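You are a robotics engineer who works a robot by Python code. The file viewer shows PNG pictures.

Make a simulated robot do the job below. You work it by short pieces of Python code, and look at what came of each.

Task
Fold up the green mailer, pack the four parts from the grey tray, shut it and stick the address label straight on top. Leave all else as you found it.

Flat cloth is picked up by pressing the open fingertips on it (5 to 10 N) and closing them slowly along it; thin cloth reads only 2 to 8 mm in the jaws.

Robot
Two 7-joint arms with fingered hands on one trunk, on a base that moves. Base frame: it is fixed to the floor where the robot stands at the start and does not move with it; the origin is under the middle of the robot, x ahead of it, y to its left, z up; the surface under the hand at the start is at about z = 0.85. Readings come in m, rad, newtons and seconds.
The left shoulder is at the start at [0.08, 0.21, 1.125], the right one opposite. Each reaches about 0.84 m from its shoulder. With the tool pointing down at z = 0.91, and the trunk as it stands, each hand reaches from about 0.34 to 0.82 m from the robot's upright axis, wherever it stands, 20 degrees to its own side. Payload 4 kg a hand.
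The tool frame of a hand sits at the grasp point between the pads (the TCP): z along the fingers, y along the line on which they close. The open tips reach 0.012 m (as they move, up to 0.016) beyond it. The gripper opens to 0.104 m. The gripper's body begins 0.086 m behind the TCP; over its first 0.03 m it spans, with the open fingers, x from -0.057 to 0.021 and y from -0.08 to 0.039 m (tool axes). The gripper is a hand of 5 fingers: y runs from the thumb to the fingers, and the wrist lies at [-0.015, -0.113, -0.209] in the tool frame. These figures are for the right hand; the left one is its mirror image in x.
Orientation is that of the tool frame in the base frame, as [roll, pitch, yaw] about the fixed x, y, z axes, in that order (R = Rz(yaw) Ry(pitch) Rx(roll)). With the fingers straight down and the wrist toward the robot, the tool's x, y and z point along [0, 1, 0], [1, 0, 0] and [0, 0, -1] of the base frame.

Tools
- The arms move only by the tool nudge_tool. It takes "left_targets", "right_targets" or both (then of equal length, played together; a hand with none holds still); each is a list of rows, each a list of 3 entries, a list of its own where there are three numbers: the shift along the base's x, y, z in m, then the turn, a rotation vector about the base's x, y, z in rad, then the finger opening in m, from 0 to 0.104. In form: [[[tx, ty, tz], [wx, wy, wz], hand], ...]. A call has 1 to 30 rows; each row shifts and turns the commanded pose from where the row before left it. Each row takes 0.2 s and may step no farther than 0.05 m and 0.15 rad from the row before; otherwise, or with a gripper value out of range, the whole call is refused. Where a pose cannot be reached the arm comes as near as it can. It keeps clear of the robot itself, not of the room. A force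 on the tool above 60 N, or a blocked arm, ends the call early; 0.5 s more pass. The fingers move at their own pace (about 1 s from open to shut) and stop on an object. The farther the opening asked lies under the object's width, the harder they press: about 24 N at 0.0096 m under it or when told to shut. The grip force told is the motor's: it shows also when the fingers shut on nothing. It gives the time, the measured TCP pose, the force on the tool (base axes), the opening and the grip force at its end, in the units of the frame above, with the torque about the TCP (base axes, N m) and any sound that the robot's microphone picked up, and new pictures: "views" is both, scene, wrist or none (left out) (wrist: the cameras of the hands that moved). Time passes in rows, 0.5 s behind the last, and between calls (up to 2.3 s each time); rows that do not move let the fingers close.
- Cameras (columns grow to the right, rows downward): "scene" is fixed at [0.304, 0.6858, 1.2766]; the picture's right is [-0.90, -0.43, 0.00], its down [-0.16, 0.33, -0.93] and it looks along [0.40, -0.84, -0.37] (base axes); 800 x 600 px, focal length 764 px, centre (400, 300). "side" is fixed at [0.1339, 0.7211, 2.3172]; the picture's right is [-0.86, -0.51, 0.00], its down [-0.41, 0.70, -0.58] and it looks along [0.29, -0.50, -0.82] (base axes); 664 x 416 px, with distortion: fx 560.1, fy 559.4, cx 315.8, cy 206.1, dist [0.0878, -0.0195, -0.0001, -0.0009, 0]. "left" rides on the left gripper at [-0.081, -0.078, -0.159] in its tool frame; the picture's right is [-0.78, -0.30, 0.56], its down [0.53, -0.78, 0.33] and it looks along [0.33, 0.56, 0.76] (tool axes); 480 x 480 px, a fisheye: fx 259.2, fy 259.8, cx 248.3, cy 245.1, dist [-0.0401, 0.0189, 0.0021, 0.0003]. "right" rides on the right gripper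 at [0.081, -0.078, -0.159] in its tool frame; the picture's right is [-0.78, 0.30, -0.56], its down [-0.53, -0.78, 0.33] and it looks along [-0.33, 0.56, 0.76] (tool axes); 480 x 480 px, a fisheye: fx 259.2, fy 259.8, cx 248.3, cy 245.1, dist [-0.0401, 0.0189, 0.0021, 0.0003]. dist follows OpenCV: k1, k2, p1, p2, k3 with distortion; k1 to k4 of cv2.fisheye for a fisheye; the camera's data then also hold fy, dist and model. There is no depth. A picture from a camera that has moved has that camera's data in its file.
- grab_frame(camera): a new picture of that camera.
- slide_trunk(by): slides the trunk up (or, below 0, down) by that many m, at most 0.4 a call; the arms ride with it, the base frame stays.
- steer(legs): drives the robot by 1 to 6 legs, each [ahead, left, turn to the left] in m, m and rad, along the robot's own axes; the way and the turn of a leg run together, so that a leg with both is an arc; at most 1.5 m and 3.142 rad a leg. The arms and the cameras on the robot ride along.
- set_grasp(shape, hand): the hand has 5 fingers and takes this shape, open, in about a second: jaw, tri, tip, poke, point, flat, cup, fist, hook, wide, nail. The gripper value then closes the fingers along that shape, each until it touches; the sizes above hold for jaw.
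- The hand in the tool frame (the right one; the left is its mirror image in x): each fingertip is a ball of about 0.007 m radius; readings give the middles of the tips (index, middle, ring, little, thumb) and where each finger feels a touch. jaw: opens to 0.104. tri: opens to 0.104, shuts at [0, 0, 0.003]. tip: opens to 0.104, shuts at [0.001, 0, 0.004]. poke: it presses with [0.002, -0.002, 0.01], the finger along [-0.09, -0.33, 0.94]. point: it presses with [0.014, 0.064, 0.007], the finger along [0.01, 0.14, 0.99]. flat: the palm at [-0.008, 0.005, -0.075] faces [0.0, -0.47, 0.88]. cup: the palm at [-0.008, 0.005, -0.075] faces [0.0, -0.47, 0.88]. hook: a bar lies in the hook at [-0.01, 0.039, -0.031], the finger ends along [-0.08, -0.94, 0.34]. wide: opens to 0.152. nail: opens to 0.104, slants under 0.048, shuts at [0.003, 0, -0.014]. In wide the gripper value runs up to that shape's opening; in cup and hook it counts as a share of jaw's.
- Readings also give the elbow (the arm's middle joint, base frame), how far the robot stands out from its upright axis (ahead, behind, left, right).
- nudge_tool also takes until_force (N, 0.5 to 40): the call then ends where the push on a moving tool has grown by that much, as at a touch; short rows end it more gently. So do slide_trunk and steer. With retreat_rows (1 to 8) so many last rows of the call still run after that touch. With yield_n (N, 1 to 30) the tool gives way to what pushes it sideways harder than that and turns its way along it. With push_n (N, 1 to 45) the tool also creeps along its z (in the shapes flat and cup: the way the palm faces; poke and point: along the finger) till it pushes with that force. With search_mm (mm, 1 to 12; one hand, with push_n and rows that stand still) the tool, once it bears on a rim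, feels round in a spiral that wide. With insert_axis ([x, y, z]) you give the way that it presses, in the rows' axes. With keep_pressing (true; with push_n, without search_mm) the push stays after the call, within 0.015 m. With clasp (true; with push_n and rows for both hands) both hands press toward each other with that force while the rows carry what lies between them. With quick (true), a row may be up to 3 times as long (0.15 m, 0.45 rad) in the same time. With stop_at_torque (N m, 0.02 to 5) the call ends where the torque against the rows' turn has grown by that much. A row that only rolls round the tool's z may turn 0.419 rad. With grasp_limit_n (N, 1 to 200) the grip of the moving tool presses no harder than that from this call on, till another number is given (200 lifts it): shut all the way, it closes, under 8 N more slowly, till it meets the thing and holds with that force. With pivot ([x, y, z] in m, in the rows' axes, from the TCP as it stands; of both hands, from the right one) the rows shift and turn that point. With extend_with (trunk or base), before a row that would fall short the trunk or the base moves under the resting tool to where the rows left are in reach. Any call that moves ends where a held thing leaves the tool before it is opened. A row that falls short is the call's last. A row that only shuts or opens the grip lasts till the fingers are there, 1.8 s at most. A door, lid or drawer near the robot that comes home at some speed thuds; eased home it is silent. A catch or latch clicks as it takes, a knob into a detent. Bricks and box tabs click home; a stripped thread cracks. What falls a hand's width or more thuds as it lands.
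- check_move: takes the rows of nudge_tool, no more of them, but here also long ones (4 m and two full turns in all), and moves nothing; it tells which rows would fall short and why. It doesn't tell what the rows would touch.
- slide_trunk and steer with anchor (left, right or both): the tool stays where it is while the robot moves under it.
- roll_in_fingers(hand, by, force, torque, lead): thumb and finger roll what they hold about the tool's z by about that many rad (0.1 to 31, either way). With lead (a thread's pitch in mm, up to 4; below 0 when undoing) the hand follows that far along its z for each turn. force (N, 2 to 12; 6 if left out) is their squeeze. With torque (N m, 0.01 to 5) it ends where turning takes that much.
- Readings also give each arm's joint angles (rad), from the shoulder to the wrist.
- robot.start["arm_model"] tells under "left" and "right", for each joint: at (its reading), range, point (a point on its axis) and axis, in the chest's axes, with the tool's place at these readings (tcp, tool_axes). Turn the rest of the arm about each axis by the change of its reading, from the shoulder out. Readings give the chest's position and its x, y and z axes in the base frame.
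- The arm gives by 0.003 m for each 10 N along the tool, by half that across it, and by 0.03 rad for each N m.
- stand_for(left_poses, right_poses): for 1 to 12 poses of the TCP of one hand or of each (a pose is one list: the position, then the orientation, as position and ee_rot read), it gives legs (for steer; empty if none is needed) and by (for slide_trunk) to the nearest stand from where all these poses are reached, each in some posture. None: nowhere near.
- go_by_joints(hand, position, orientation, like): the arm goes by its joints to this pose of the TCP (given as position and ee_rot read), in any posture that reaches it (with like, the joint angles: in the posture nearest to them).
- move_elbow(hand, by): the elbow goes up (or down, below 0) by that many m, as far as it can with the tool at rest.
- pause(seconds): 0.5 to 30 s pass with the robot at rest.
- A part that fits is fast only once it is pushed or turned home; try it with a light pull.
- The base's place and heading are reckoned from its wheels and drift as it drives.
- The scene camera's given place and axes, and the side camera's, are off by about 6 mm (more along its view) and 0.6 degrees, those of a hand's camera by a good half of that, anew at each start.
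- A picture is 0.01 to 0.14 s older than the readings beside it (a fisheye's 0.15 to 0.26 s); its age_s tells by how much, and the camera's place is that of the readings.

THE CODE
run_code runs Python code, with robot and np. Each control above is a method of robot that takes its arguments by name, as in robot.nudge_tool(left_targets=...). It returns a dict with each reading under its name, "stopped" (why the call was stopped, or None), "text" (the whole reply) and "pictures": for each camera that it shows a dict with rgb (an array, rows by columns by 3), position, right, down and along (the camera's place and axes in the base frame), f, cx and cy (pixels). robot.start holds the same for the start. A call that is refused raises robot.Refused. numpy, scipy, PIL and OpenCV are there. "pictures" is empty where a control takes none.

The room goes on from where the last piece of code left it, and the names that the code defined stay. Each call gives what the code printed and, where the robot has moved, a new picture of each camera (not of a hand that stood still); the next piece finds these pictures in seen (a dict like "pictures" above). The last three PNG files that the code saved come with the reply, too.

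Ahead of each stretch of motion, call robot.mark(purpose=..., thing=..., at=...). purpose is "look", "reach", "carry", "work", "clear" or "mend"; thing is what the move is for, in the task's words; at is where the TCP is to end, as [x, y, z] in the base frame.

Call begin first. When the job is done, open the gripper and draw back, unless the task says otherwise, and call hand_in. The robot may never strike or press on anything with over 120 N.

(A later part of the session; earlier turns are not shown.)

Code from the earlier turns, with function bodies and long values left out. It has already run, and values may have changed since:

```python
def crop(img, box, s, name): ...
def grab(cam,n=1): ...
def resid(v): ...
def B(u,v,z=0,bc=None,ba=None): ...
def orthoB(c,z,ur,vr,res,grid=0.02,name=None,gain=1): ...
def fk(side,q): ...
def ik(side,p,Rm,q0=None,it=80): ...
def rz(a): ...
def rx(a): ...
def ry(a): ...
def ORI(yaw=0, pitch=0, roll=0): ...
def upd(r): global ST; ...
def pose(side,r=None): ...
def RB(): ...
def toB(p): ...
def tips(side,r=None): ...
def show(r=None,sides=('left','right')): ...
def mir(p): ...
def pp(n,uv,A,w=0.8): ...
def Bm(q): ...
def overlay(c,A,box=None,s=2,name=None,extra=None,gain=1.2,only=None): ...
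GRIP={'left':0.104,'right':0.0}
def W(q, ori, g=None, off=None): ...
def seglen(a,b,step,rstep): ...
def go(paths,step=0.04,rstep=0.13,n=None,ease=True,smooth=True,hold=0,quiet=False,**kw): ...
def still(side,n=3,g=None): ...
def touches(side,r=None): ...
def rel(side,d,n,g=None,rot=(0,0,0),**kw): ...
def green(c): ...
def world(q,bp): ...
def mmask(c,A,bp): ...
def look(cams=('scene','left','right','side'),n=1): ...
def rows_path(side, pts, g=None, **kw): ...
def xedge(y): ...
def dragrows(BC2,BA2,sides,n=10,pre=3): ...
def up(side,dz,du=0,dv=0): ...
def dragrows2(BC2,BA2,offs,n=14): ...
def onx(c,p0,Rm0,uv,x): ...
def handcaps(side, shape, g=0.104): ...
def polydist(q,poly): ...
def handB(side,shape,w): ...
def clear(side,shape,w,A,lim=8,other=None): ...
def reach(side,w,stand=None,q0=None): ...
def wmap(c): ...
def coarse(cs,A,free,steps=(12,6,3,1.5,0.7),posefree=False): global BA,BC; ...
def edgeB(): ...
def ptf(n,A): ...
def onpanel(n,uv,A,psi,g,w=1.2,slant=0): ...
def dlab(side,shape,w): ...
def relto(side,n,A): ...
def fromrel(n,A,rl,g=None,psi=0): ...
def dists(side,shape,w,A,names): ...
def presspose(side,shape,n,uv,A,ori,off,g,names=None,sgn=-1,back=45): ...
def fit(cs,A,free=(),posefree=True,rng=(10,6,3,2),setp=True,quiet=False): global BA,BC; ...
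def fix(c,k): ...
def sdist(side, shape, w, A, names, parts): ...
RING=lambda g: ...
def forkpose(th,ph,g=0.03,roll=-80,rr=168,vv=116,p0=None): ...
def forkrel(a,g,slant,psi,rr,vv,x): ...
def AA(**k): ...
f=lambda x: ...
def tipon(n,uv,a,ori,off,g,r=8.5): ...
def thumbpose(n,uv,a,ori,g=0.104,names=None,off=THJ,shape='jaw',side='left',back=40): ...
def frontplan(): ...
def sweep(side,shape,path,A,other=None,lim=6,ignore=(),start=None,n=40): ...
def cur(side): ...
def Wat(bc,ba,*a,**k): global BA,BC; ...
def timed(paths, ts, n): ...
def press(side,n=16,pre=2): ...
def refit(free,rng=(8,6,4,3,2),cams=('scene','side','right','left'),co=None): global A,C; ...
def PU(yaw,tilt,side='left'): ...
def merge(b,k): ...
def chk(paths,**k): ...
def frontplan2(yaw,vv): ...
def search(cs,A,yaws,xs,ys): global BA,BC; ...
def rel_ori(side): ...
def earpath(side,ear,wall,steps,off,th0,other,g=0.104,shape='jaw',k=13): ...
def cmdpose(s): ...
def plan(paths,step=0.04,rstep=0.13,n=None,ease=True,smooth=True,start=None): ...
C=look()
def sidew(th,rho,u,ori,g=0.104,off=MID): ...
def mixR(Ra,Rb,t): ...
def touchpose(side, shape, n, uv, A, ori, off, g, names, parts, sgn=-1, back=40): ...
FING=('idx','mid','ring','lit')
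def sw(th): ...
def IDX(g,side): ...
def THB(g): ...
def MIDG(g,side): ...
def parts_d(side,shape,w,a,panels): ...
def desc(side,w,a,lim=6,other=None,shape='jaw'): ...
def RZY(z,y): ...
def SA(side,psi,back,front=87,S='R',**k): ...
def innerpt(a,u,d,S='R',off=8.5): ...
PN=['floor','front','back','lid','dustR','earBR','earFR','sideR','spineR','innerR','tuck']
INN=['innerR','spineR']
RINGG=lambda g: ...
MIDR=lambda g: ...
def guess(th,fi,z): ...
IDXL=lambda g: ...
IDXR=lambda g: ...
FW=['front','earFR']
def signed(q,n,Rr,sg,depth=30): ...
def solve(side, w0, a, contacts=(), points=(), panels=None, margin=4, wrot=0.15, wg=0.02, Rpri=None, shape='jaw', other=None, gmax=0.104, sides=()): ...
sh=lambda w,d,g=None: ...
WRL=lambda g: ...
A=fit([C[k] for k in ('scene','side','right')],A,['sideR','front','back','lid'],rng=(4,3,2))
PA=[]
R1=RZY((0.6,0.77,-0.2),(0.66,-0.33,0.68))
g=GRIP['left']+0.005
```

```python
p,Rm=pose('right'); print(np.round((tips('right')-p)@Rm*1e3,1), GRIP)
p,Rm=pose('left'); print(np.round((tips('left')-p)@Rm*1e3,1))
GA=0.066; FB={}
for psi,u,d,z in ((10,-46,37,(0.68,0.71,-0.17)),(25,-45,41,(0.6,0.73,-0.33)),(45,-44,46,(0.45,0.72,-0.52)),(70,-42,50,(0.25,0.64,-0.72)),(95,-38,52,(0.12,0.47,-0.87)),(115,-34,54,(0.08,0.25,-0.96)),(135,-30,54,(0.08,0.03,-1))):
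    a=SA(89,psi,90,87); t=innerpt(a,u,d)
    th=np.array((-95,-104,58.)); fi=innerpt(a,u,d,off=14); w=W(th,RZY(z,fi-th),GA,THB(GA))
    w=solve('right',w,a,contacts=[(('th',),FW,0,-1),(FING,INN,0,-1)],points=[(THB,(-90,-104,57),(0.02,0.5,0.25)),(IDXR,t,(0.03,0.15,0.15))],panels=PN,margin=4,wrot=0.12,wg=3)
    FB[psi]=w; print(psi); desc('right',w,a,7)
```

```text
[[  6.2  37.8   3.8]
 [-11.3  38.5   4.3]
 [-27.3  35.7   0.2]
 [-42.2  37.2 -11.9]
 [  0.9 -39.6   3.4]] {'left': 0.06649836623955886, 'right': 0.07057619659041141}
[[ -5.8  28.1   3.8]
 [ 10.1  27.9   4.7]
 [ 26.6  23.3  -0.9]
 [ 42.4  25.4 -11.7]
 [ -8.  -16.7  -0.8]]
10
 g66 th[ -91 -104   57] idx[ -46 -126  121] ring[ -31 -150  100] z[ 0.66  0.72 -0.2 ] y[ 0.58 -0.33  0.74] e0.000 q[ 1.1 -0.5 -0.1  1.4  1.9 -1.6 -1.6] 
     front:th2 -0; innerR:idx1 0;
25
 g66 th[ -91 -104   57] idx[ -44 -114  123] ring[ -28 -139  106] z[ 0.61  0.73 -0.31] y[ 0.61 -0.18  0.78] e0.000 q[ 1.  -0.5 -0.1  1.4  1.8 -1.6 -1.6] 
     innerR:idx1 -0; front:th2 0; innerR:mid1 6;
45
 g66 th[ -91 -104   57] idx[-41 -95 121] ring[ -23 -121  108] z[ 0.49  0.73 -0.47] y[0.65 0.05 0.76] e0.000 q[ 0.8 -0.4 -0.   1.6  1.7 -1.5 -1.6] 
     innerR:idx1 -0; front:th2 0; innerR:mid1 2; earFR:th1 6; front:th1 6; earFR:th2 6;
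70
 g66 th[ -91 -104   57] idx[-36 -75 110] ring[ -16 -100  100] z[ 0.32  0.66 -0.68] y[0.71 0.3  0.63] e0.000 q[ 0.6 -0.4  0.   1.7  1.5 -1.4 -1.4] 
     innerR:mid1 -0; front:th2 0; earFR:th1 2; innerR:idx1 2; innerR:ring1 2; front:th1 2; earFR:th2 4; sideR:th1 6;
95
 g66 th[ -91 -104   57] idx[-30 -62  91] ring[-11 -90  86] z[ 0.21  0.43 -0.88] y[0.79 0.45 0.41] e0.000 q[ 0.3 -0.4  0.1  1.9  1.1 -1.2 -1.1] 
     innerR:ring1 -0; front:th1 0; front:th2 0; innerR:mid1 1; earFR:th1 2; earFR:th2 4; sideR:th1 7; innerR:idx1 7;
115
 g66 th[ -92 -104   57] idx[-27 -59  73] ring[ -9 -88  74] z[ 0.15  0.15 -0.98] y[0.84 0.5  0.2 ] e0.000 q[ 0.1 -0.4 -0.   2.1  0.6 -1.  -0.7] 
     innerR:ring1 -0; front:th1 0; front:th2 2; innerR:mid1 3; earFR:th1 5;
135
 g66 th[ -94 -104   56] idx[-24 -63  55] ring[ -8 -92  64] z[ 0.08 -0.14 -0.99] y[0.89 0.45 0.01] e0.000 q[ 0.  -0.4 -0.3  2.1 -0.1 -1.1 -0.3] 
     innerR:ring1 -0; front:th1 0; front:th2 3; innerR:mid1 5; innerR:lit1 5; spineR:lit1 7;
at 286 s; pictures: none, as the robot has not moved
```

```python
ng=lambda w:(w[0],w[1],None)
pth=[ng(FB[k]) for k in (10,25,45,70,95)]
robot.mark(purpose='work',thing='green mailer: right inner wall',at=[float(x) for x in FB[135][0]])
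r=go({'right':pth},step=0.01,rstep=0.07,hold=2); touches('right'); show(sides=('left',))
A.update(sideR=89,spineR=45,innerR=45)
refit(['sideR','spineR','innerR','front','back','lid'],cams=('scene','side','right','left'))
overlay(C['left'],A,s=2,name='left.png')
overlay(C['right'],A,s=2,name='right.png')
```

```text
t 288.3 stopped stopped in row 11 (right hand): the held thing left the tool; the commanded pose is now the measured one chest z 1.3179
right jaw tcpB [ -64.3 -105.2   91.4] F [ 0.3 -2.6  0.4] gap 0.0715 grip 0.0 idx [-38.  -95.3 124.4] thumb [ -91.4 -105.2   57.5] q [ 0.2  -0.48  0.27  1.59  1.95 -1.24 -1.61]
  > left_touch: [[-0.0104, 0.0246, 0.0036], -, -, -, [-0.004, -0.0171, 0.0092]]
  > right_touch: [[0.0069, 0.0424, 0.0091], -, -, -, [-0.0031, -0.0382, 0.006]]
touch [[0.0069, 0.0424, 0.0091], None, None, None, [-0.0031, -0.0382, 0.006]]
touch in box mm [array([-36.1, -91.2, 122. ]), array([ -84.5, -105.4,   58.3])]
t 288.3 stopped stopped in row 11 (right hand): the held thing left the tool; the commanded pose is now the measured one chest z 1.3179
left jaw tcpB [ 71.4 144.3  16.6] F [-1.   1.9 16.3] gap 0.0395 grip 0.2 idx [ 87.4 124.4  30.2] thumb [ 53.  148.5  13. ] q [-0.43  0.4   1.21  1.06  0.85 -1.59 -1.41]
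  > left_touch: [[-0.0104, 0.0246, 0.0036], -, -, -, [-0.004, -0.0171, 0.0092]]
  > right_touch: [[0.0069, 0.0424, 0.0091], -, -, -, [-0.0031, -0.0382, 0.006]]
fit n 783 med 0.56 centre [ 0.4682 -0.3065] yaw -11.07 {'sideR': 94.3, 'spineR': 30.7, 'innerR': 6.2, 'front': 85.8, 'back': 92.9, 'lid': -8.4}
at 288 s; pictures: scene, right, side, left.png, right.png
```

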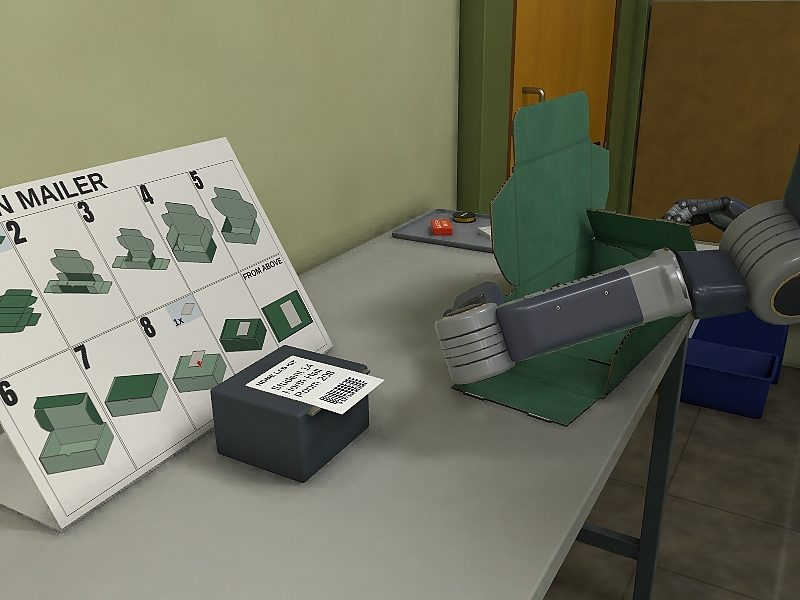

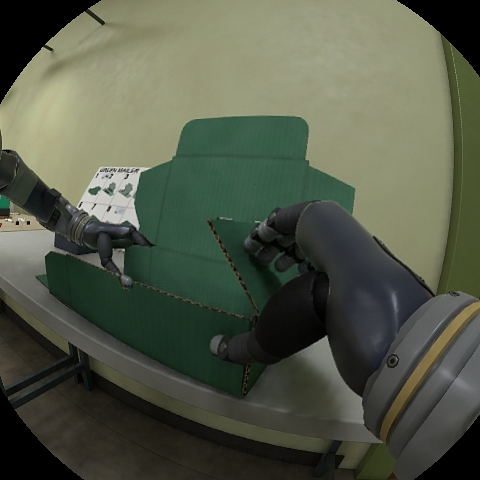

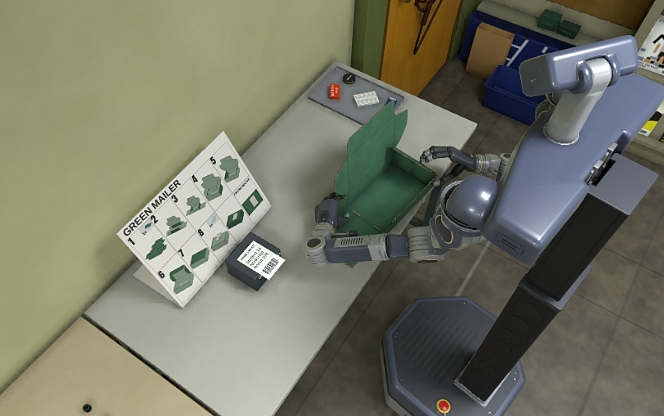

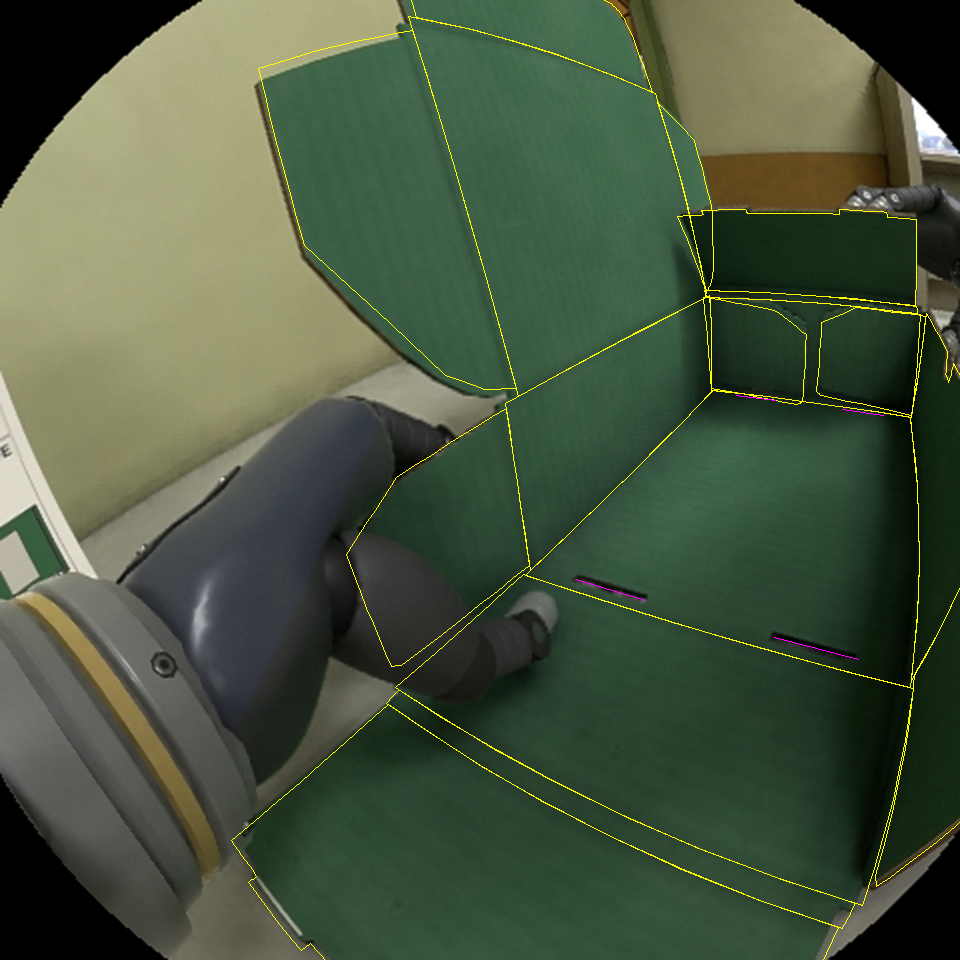

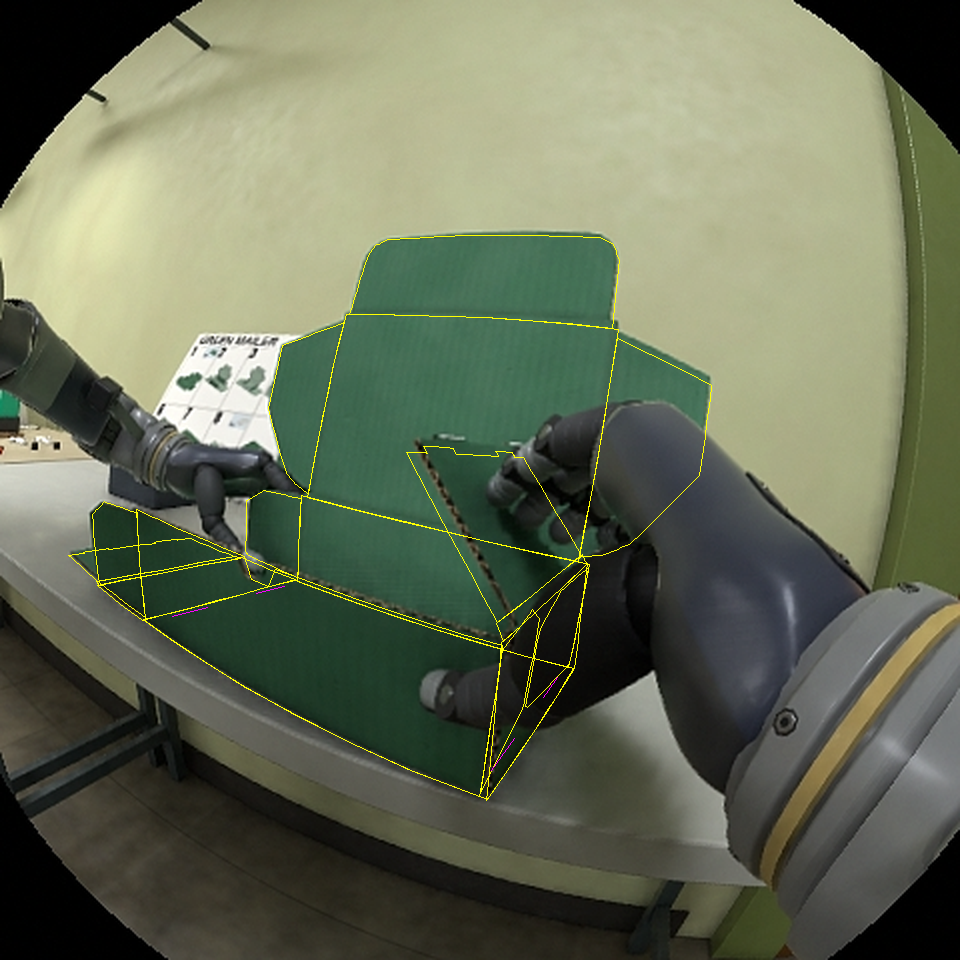

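```python
A.update(sideR=91,spineR=20,innerR=20)
A=fit([C[k] for k in ('scene','side','right','left')],A,['front','back','lid','innerR'],rng=(4,3,2))
show(sides=('right',)); print(GRIP)
GA=0.0715; FB={}
for psi,u,d,z in ((70,-40,52,(0.27,0.64,-0.72)),(95,-34,54,(0.15,0.47,-0.87)),(115,-30,55,(0.12,0.22,-0.96)),(135,-27,55,(0.1,-0.03,-1))):
    a=SA(90,psi,90,87); t=innerpt(a,u,d)
    th=np.array((-95,-104,58.)); fi=innerpt(a,u,d,off=14); w=W(th,RZY(z,fi-th),GA,THB(GA))
    w=solve('right',w,a,contacts=[(('th',),FW,0,-1),(FING,INN,0,-1)],points=[(THB,(-90,-106,57),(0.02,0.5,0.25)),(IDXR,t,(0.03,0.15,0.15))],panels=PN,margin=4,wrot=0.12,wg=3)
    FB[psi]=w; print(psi); desc('right',w,a,7)
r=go({'right':[ng(FB[k]) for k in (70,95,115)]},step=0.01,rstep=0.08,hold=2); touches('right'); show(sides=('left',))
A.update(sideR=89,spineR=55,innerR=58)
refit(['innerR','front','back','lid'],cams=('scene','side','right','left'))
overlay(C['left'],A,s=2,name='left.png')
overlay(C['right'],A,s=2,name='right.png')
```

```text
fit n 808 med 0.69 centre [ 0.468 -0.306] yaw -11.11 {'front': 85.9, 'back': 92.8, 'lid': -8.3, 'innerR': 19.8}
t 288.3 stopped stopped in row 11 (right hand): the held thing left the tool; the commanded pose is now the measured one chest z 1.3179
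right jaw tcpB [ -68.1 -105.5   91.4] F [ 0.3 -2.6  0.4] gap 0.0715 grip 0.0 idx [-41.7 -95.9 124.4] thumb [ -95.2 -105.2   57.5] q [ 0.2  -0.48  0.27  1.59  1.95 -1.24 -1.61]
  > left_touch: [[-0.0104, 0.0246, 0.0036], -, -, -, [-0.004, -0.0171, 0.0092]]
  > right_touch: [[0.0069, 0.0424, 0.0091], -, -, -, [-0.0031, -0.0382, 0.006]]
{'left': 0.06649836623955886, 'right': 0.07057619659041141}
70
 g71 th[ -91 -106   56] idx[-31 -72 109] ring[-10 -97 100] z[ 0.29  0.63 -0.72] y[0.73 0.34 0.59] e0.000 q[ 0.5 -0.4  0.   1.8  1.4 -1.4 -1.3] 
     innerR:mid1 -0; front:th2 0; earFR:th1 1; front:th1 1; innerR:idx1 2; innerR:ring1 2; earFR:th2 3; sideR:th1 4; spineR:th1 6; sideR:th2 6;
95
 g71 th[ -92 -106   56] idx[-27 -60  90] ring[ -7 -88  85] z[ 0.19  0.4  -0.9 ] y[0.79 0.47 0.38] e0.000 q[ 0.3 -0.4  0.   1.9  1.  -1.2 -1.1] 
     innerR:ring1 -0; front:th1 0; innerR:mid1 1; earFR:th1 1; front:th2 2; earFR:th2 4; sideR:th1 5; spineR:th1 6; innerR:idx1 7;
115
 g71 th[ -93 -106   57] idx[-23 -58  71] ring[ -5 -87  74] z[ 0.14  0.11 -0.98] y[0.85 0.5  0.18] e0.000 q[ 0.1 -0.4 -0.1  2.1  0.5 -1.  -0.7] 
     innerR:ring1 -0; front:th1 0; front:th2 2; innerR:mid1 3; earFR:th1 5;
135
 g71 th[ -95 -106   56] idx[-20 -62  53] ring[ -4 -91  63] z[ 0.09 -0.2  -0.98] y[ 0.89  0.45 -0.01] e0.000 q[-0.  -0.3 -0.3  2.1 -0.1 -1.1 -0.3] 
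     innerR:ring1 -0; front:th1 0; front:th2 3; innerR:mid1 4; innerR:lit1 7;
t 292.0 stopped None chest z 1.3179
right jaw tcpB [-56.6 -84.5  65.5] F [-0.4 -0.5  2.4] gap 0.0714 grip 0.1 idx [-22.5 -58.   69.4] thumb [ -92.9 -105.2   54.8] q [-0.07 -0.42  0.03  2.09  0.48 -0.96 -0.63]
  > left_mean force: [-0.35, 1.29, 17.45]
  > left_touch: [[-0.0097, 0.0238, 0.0038], -, -, -, [-0.0038, -0.0173, 0.0093]]
  > right_mean force: [-0.63, 0.46, 2.59]
  > right_touch: [-, [-0.0146, 0.0426, 0.0116], [-0.031, 0.0453, 0.0073], -, -]
touch [None, [-0.0146, 0.0426, 0.0116], [-0.031, 0.0453, 0.0073], None, None]
touch in box mm [array([-11.3, -74.6,  61.6]), array([ -1.3, -87.8,  66.1])]
t 292.0 stopped None chest z 1.3179
left jaw tcpB [ 70.8 142.2  16.5] F [-0.3  1.3 17.7] gap 0.0393 grip 0.0 idx [ 86.5 121.3  29.7] thumb [ 52.5 146.6  12.9] q [-0.43  0.4   1.21  1.06  0.85 -1.59 -1.41]
  > left_mean force: [-0.35, 1.29, 17.45]
  > left_touch: [[-0.0097, 0.0238, 0.0038], -, -, -, [-0.0038, -0.0173, 0.0093]]
  > right_mean force: [-0.63, 0.46, 2.59]
  > right_touch: [-, [-0.0146, 0.0426, 0.0116], [-0.031, 0.0453, 0.0073], -, -]
fit n 730 med 0.5 centre [ 0.4661 -0.3098] yaw -11.3 {'innerR': 40.0, 'front': 91.0, 'back': 92.4, 'lid': -9.1}
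at 292 s; pictures: scene, right, side, left.png, right.png
```

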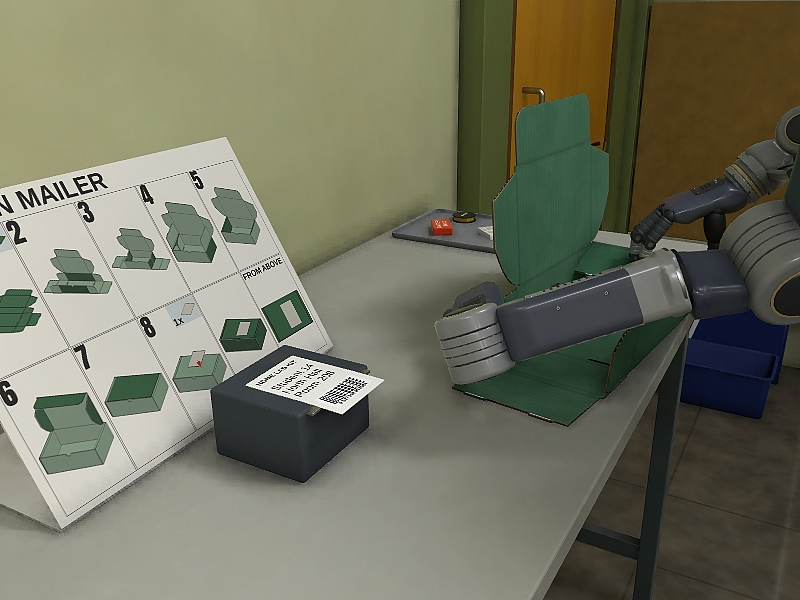

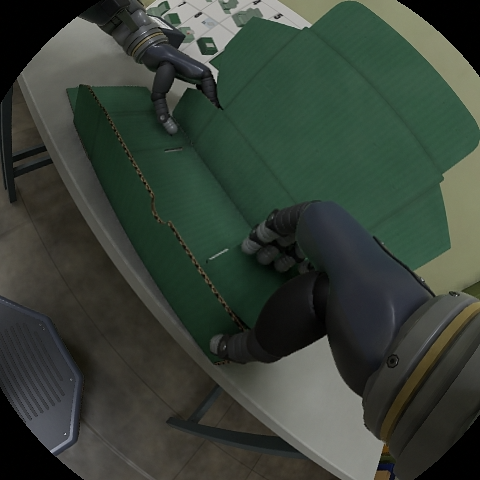

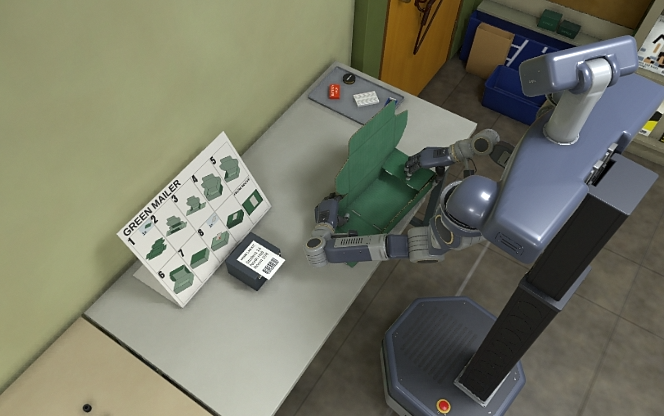

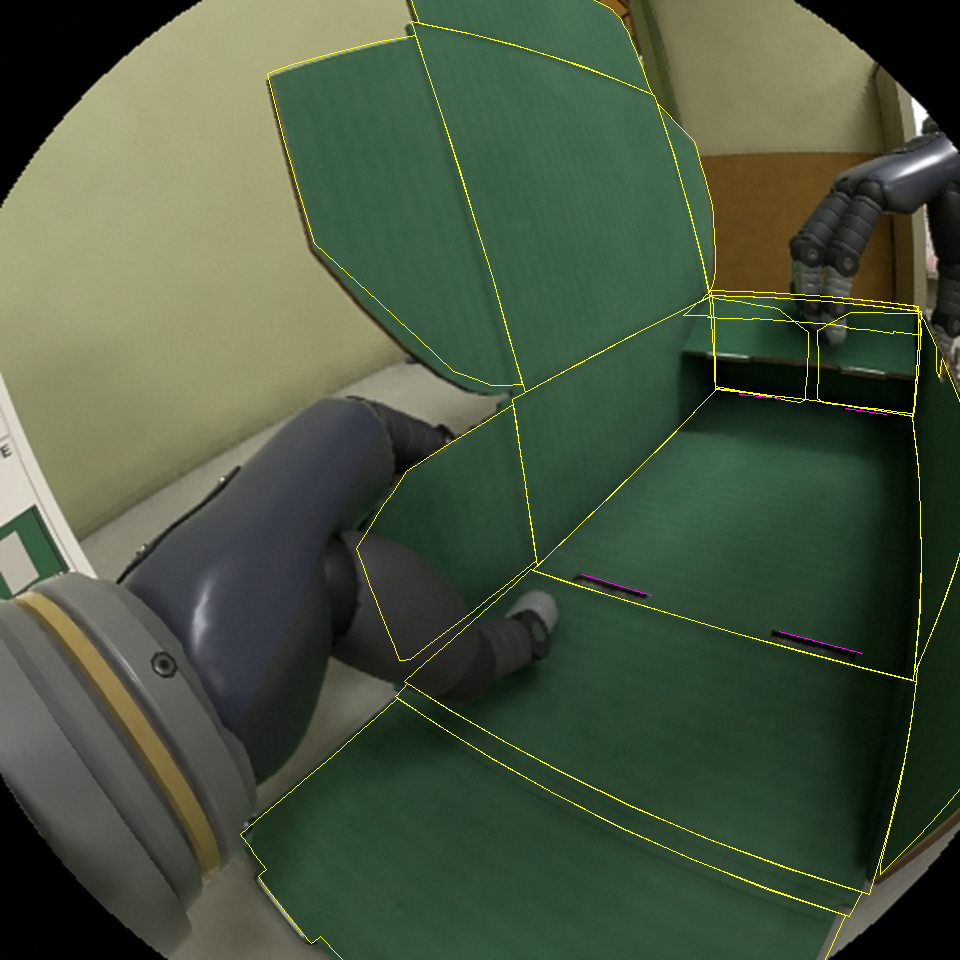

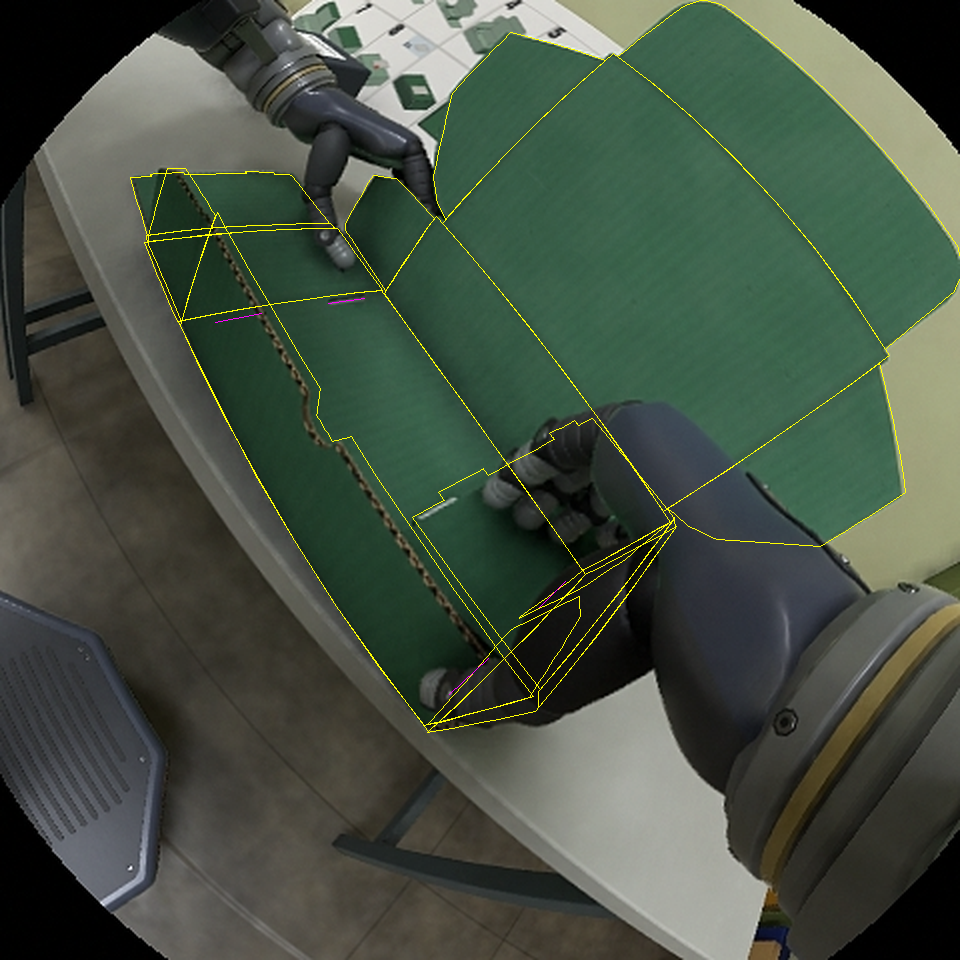

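```python
A.update(sideR=89,spineR=57,innerR=58,front=86)
A=fit([C[k] for k in ('scene','side','right','left')],A,['back','lid'],rng=(4,3,2))
show(sides=('right',))
OUT=['sideR']; TR=[]
def st(psi,th,fu,d,g,z,thc=False,wg=3):
    a=SA(90,psi,90,87); t=innerpt(a,fu,d); th=np.array(th,float); fi=innerpt(a,fu,d,off=14)
    w=W(th+np.array([0,-4*thc,0]),RZY(z,fi-th),g,THB(g))
    w=solve('right',w,a,contacts=[(FING,INN,0,-1)]+([(('th',),OUT,0,-1)] if thc else []),points=[(THB,th,(0.3,0.3*(not thc),0.2)),(MIDR,t,(0.05,0.2,0.2))],panels=[p for p in PN if p not in (('earFR','earBR') if thc else ())],margin=4,wrot=0.12,wg=wg)
    print(psi); desc('right',w,a,6); return w
TR=[st(120,(-96,-122,52),-24,50,0.0715,(0.12,0.14,-0.98)),
    st(121,(-90,-139,49),-30,52,0.0715,(0.12,0.17,-0.98)),
    st(123,(-68,-141,45),-22,53,0.0715,(0.1,0.2,-0.97)),
    st(127,(-40,-134,40),-8,53,0.062,(0.08,0.2,-0.97),True,0.05),
    st(142,(-24,-133,36),-4,52,0.04,(0.06,0.08,-1),True,0.02),
    st(160,(-14,-133,32),0,51,0.025,(0.05,0.0,-1),True,0.02),
    st(176,(-12,-133,29),0,50,0.012,(0.05,0.0,-1),True,0.02)]
```

```text
fit n 720 med 0.53 centre [ 0.4661 -0.31  ] yaw -11.31 {'back': 92.4, 'lid': -9.2}
t 292.0 stopped None chest z 1.3179
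right jaw tcpB [-55.2 -80.4  65.5] F [-0.4 -0.5  2.4] gap 0.0714 grip 0.1 idx [-21.2 -53.8  69.4] thumb [ -91.4 -101.2   54.8] q [-0.07 -0.42  0.03  2.09  0.48 -0.96 -0.63]
  > left_mean force: [-0.35, 1.29, 17.45]
  > left_touch: [[-0.0097, 0.0238, 0.0038], -, -, -, [-0.0038, -0.0173, 0.0093]]
  > right_mean force: [-0.63, 0.46, 2.59]
  > right_touch: [-, [-0.0146, 0.0426, 0.0116], [-0.031, 0.0453, 0.0073], -, -]
120
 g72 th[ -97 -121   51] idx[-39 -58  64] ring[-16 -82  68] z[ 0.14  0.08 -0.99] y[0.72 0.68 0.16] e0.000 q[ 0.1 -0.4  0.   2.   0.6 -1.2 -1. ] 
     innerR:ring1 -0; innerR:mid1 2; earFR:th1 4; front:th1 4;
121
 g72 th[ -90 -138   49] idx[-50 -61  61] ring[-21 -79  65] z[ 0.1   0.12 -0.99] y[0.51 0.84 0.16] e0.000 q[ 0.3 -0.2  0.   1.9  0.8 -1.5 -1.3] 
     innerR:ring1 -0; innerR:mid1 0; innerR:idx1 5;
123
 g72 th[ -68 -140   44] idx[-35 -61  58] ring[ -4 -76  62] z[ 0.08  0.15 -0.98] y[0.44 0.88 0.17] e0.000 q[ 0.3 -0.1 -0.   1.8  0.8 -1.6 -1.3] 
     innerR:ring1 -0; innerR:mid1 0; innerR:idx1 5;
127
 g58 th[ -40 -132   39] idx[-18 -63  55] ring[ 13 -76  57] z[ 0.06  0.22 -0.97] y[0.37 0.9  0.23] e0.000 q[ 0.4  0.  -0.1  1.7  0.9 -1.6 -1.4] 
     innerR:ring1 -0; sideR:th2 0; innerR:mid1 1; sideR:th1 2; earFR:th2 4; spineR:th1 4; innerR:idx1 5; earFR:th1 6; innerR:lit1 6;
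142
 g45 th[ -24 -132   36] idx[-13 -73  42] ring[ 19 -82  46] z[ 0.07  0.11 -0.99] y[0.28 0.95 0.12] e0.000 q[ 0.4  0.1 -0.2  1.7  0.8 -1.6 -1.4] 
     innerR:ring1 -0; sideR:th2 0; innerR:mid1 0; sideR:th1 2; earFR:th2 4; spineR:th1 4; spineR:th0 4; innerR:idx1 4; sideR:th0 4; innerR:lit1 5; earFR:th1 6;
160
 g30 th[ -14 -132   32] idx[-10 -86  33] ring[ 23 -93  37] z[ 0.04  0.04 -1.  ] y[0.22 0.97 0.05] e0.000 q[ 0.4  0.1 -0.3  1.6  0.7 -1.6 -1.4] 
     innerR:ring1 -0; sideR:th2 0; innerR:mid1 1; innerR:lit1 2; earFR:th2 4; spineR:th0 4; sideR:th1 4; sideR:th0 4; innerR:idx1 5; spineR:th1 6;
176
 g12 th[ -12 -136   33] idx[  -9 -109   32] ring[  23 -119   39] z[ 0.11  0.01 -0.99] y[0.33 0.94 0.04] e0.000 q[ 0.4  0.1 -0.2  1.7  0.7 -1.6 -1.4] 
     sideR:lit1 -9; earBR:ring1 -8; innerR:lit1 -8; innerR:ring1 -8; earBR:lit1 -8; innerR:mid1 -8; spineR:lit1 -7; sideR:ring1 -5; innerR:idx1 -4; earBR:mid1 -4; sideR:mid1 -0; spineR:ring0 1; innerR:ring0 1; innerR:lit0 1; earFR:idx1 2; spineR:lit0 2; spineR:ring1 2; earBR:ring0 4; sideR:th2 4; sideR:lit0 5; sideR:idx1 5; earFR:mid1 6; earBR:lit0 6;
at 292 s; pictures: none, as the robot has not moved
```

```python
pth=[ng(w) for w in TR[:3]]+[TR[3],TR[4]]
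chk({'right':pth})
r=go({'right':pth},step=0.012,rstep=0.08,hold=2); touches('right'); show(sides=('left',))
A.update(sideR=90,spineR=70,innerR=72)
refit(['sideR','front','back','lid'],cams=('scene','side','right','left'))
overlay(C['left'],A,s=2,name='left.png')
overlay(C['right'],A,s=2,name='right.png')
```

```text
8 rows: every row is in reach
t 295.5 stopped stopped in row 15 (right hand): the held thing left the tool; the commanded pose is now the measured one chest z 1.3176
right jaw tcpB [ -15.7 -101.8   43.3] F [0.1 0.7 0.8] gap 0.0538 grip 5.5 idx [-11.9 -67.5  43.9] thumb [ -25.4 -130.5   36.2] q [-0.14  0.06  0.37  1.68  0.74 -1.64 -1.44]
  > left_touch: [[-0.0103, 0.024, 0.0034], -, -, -, [-0.0051, -0.0167, 0.0092]]
  > right_touch: [[0.005, 0.0293, 0.0074], [-0.0144, 0.0369, 0.0108], -, -, [0.0025, -0.0252, 0.0045]]
touch [[0.005, 0.0293, 0.0074], [-0.0144, 0.0369, 0.0108], None, None, [0.0025, -0.0252, 0.0045]]
touch in box mm [array([-11.7, -71.7,  39.4]), array([  9.3, -69.7,  37.5]), array([ -25. , -124.5,   35.7])]
t 295.5 stopped stopped in row 15 (right hand): the held thing left the tool; the commanded pose is now the measured one chest z 1.3176
left jaw tcpB [ 71.7 147.   16.3] F [-1.3  1.9 17.7] gap 0.0393 grip 0.5 idx [ 87.5 126.2  29.5] thumb [ 53.4 151.3  12.7] q [-0.43  0.4   1.21  1.06  0.85 -1.6  -1.41]
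  > left_touch: [[-0.0103, 0.024, 0.0034], -, -, -, [-0.0051, -0.0167, 0.0092]]
  > right_touch: [[0.005, 0.0293, 0.0074], [-0.0144, 0.0369, 0.0108], -, -, [0.0025, -0.0252, 0.0045]]
fit n 761 med 0.52 centre [ 0.4659 -0.3112] yaw -10.91 {'sideR': 90.2, 'front': 90.7, 'back': 91.9, 'lid': -7.9}
at 296 s; pictures: scene, right, side, left.png, right.png
```

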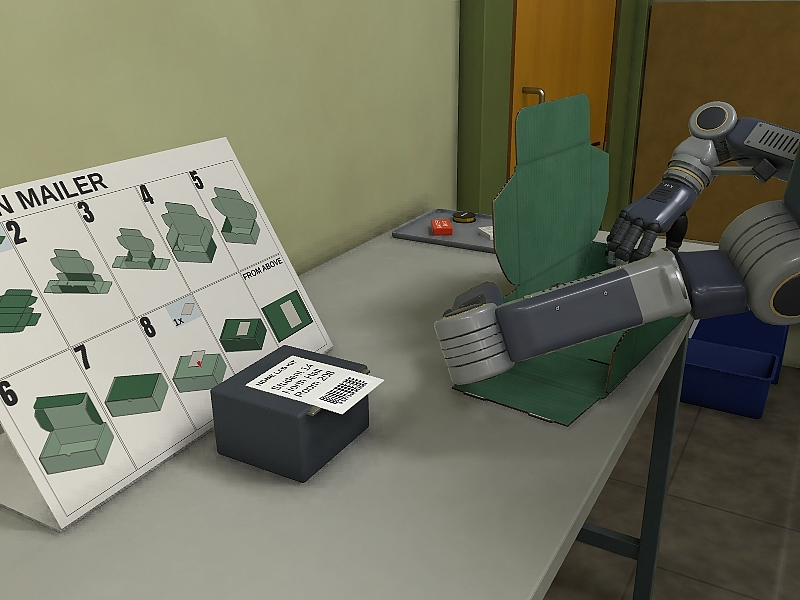

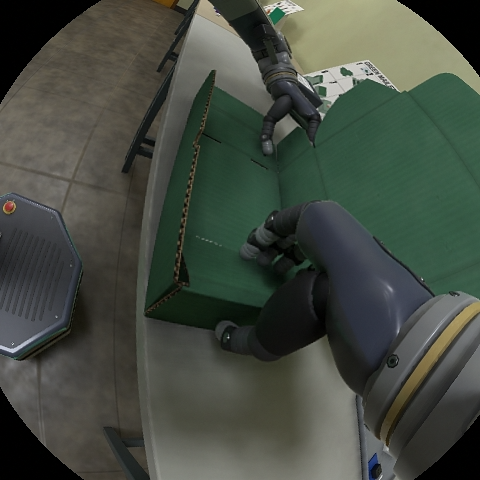

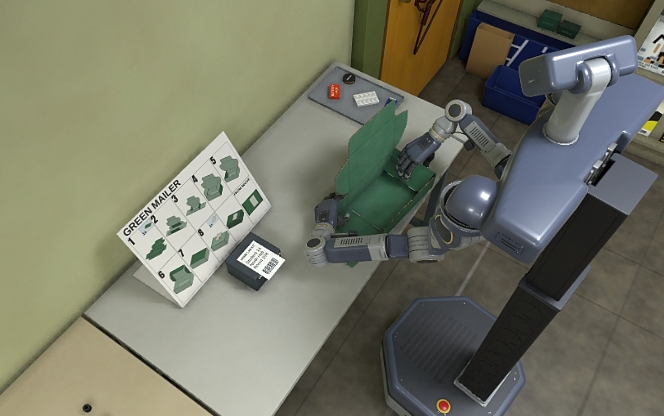

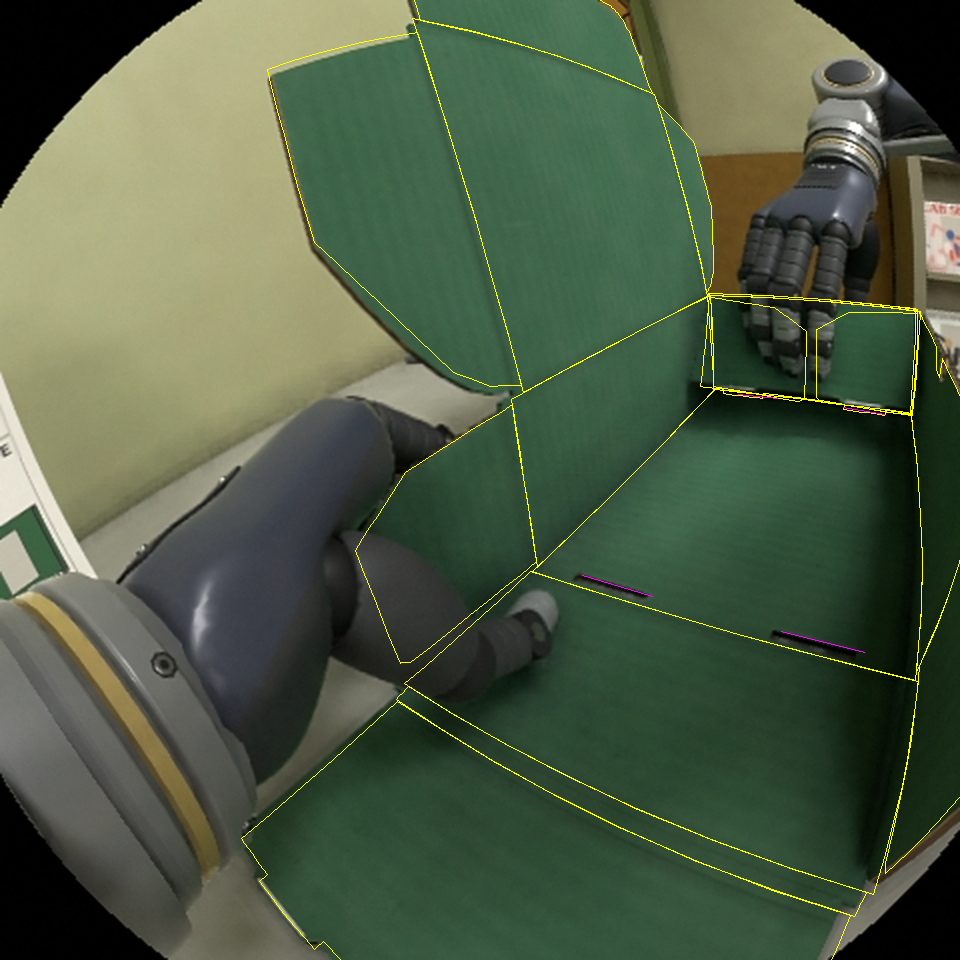

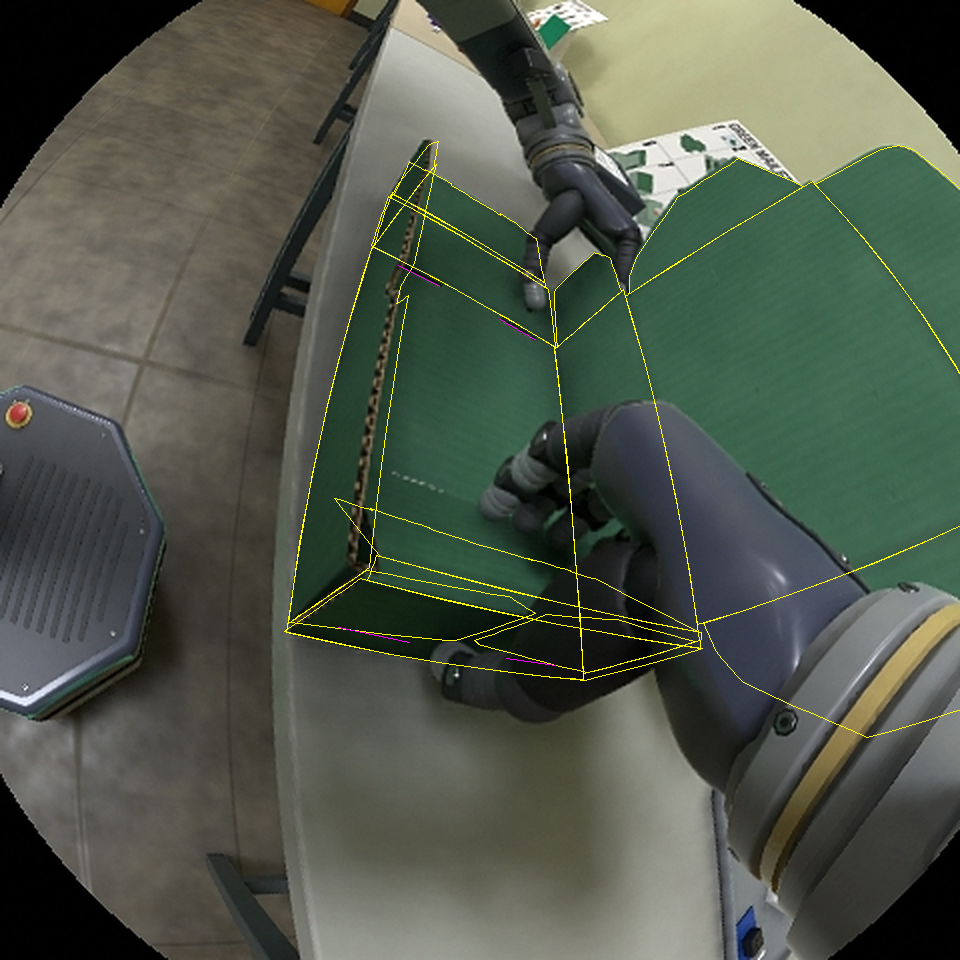

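```python
A['front']=85
th=toB(tips('right'))[4]*1e3; print(th,GRIP)
GRIP['right']=0.05
w1=W((-19,th[1],34),RZY((0.05,0.06,-1),(0.2,0.97,0.05)),0.03,THB(0.03))
w2=W((-12,th[1],30),RZY((0.04,0.0,-1),(0.08,1,0)),0.004,THB(0.009))
robot.mark(purpose='work',thing='green mailer: right inner wall tabs',at=[float(x) for x in w2[0]])
r=go({'right':[w1,w2]},n=10,ease=False,hold=2); touches('right'); show(sides=('left',))
print(r['text'][:600])
```

```text
[ -26.3478 -129.0566   36.1906] {'left': 0.06649836623955886, 'right': 0.04486413640188331}
t 298.5 stopped None chest z 1.3176
right jaw tcpB [ -10.6 -115.7   32.7] F [0.  2.5 3.4] gap 0.0255 grip 20.3 idx [-14.8 -95.4  28.6] thumb [ -12.6 -129.1   30.3] q [-0.12  0.18  0.34  1.58  0.6  -1.78 -1.61]
  > left_mean force: [-0.81, 0.67, 16.58]
  > left_touch: [[-0.0104, 0.0243, 0.0036], -, -, -, [-0.0048, -0.0158, 0.0084]]
  > right_mean force: [0.17, 3.42, 3.2]
  > right_touch: [[0.0064, 0.0161, 0.0048], [-0.011, 0.0174, 0.0046], -, [-0.0431, 0.0134, -0.011], [0.0018, -0.0085, 0.0023]]
touch [[0.0064, 0.0161, 0.0048], [-0.011, 0.0174, 0.0046], None, [-0.0431, 0.0134, -0.011], [0.0018, -0.0085, 0.0023]]
touch in box mm [array([-15.5, -99.1,  27.8]), array([  2. , -99.2,  28.6]), array([  33. , -105.9,   45.4]), array([ -13. , -124. ,   30.3])]
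t 298.5 stopped None chest z 1.3176
left jaw tcpB [ 72.8 146.6  15.7] F [-0.7  0.7 16.7] gap 0.0393 grip 0.8 idx [ 88.5 125.7  28.9] thumb [ 55.  150.3  11.9] q [-0.43  0.4   1.21  1.06  0.85 -1.59 -1.41]
  > left_mean force: [-0.81, 0.67, 16.58]
  > left_touch: [[-0.0104, 0.0243, 0.0036], -, -, -, [-0.0048, -0.0158, 0.0084]]
  > right_mean force: [0.17, 3.42, 3.2]
  > right_touch: [[0.0064, 0.0161, 0.0048], [-0.011, 0.0174, 0.0046], -, [-0.0431, 0.0134, -0.011], [0.0018, -0.0085, 0.0023]]
clock: 298.5
left_position: [0.5651, -0.181, 0.8657]
left_ee_rot: [2.557, 0.495, 0.443]
left_contact_force: [-0.6, 0.8, 16.7]
left_mean force: [-0.81, 0.67, 16.58]
left_still pressing with: 18
left_torque: [0.06, 0.28, 0.0]
left_finger_gap: 0.0393
left_finger_force: 0.8
left_shape: jaw
left_fingertips: [[-0.006, 0.0283, 0.0046], [0.0101, 0.0279, 0.0047], [0.0266, 0.0233, -0.0009], [0.0424, 0.0254, -0.0117], [-0.0089, -0.0163, 0.0001]]
left_touch: [[-0.0104, 0.0243, 0.0036], -, -, -, [-0.0048, -0.0158, 0.0084]]
left_joint angles: [-0.429, 0.4, 1.213, 1.059, 0.846, -1.593, -1.414]
left_elbow: [0
at 299 s; pictures: scene, right, side
```

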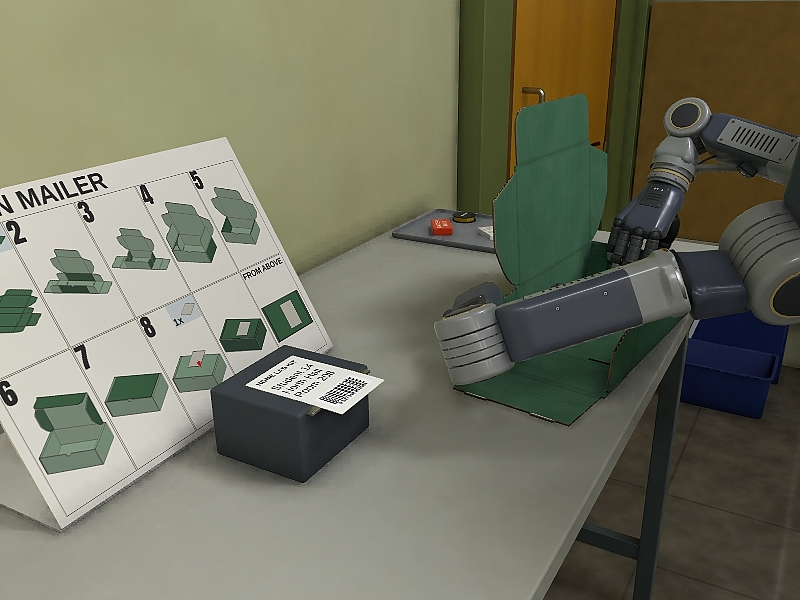

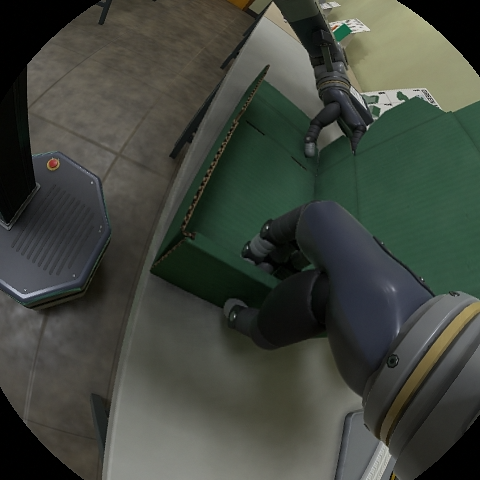

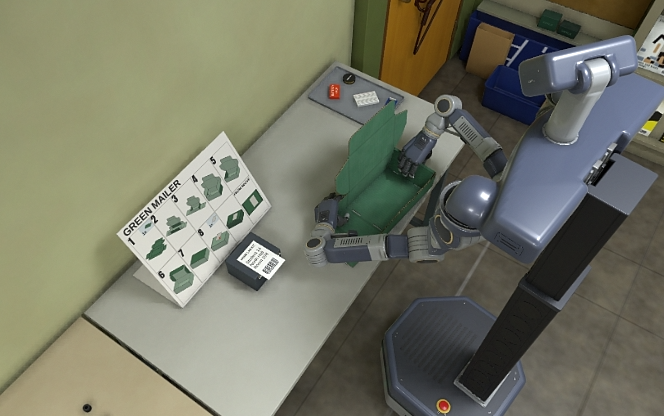

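```python
c=grab('left',n=4); cr=grab('right',n=4)
A.update(spineR=80,innerR=80)
crop(c['rgb'],(320,130,480,230),6,'l.png')
crop(cr['rgb'],(140,180,300,330),6,'r.png')
overlay(c,A,box=(320,130,480,230),s=6,name='lo.png')
print([l for l in r['text'].split('\n') if 'sound' in l.lower() or 'click' in l.lower()])
```

```text
[]
at 299 s; pictures: l.png, r.png, lo.png
```

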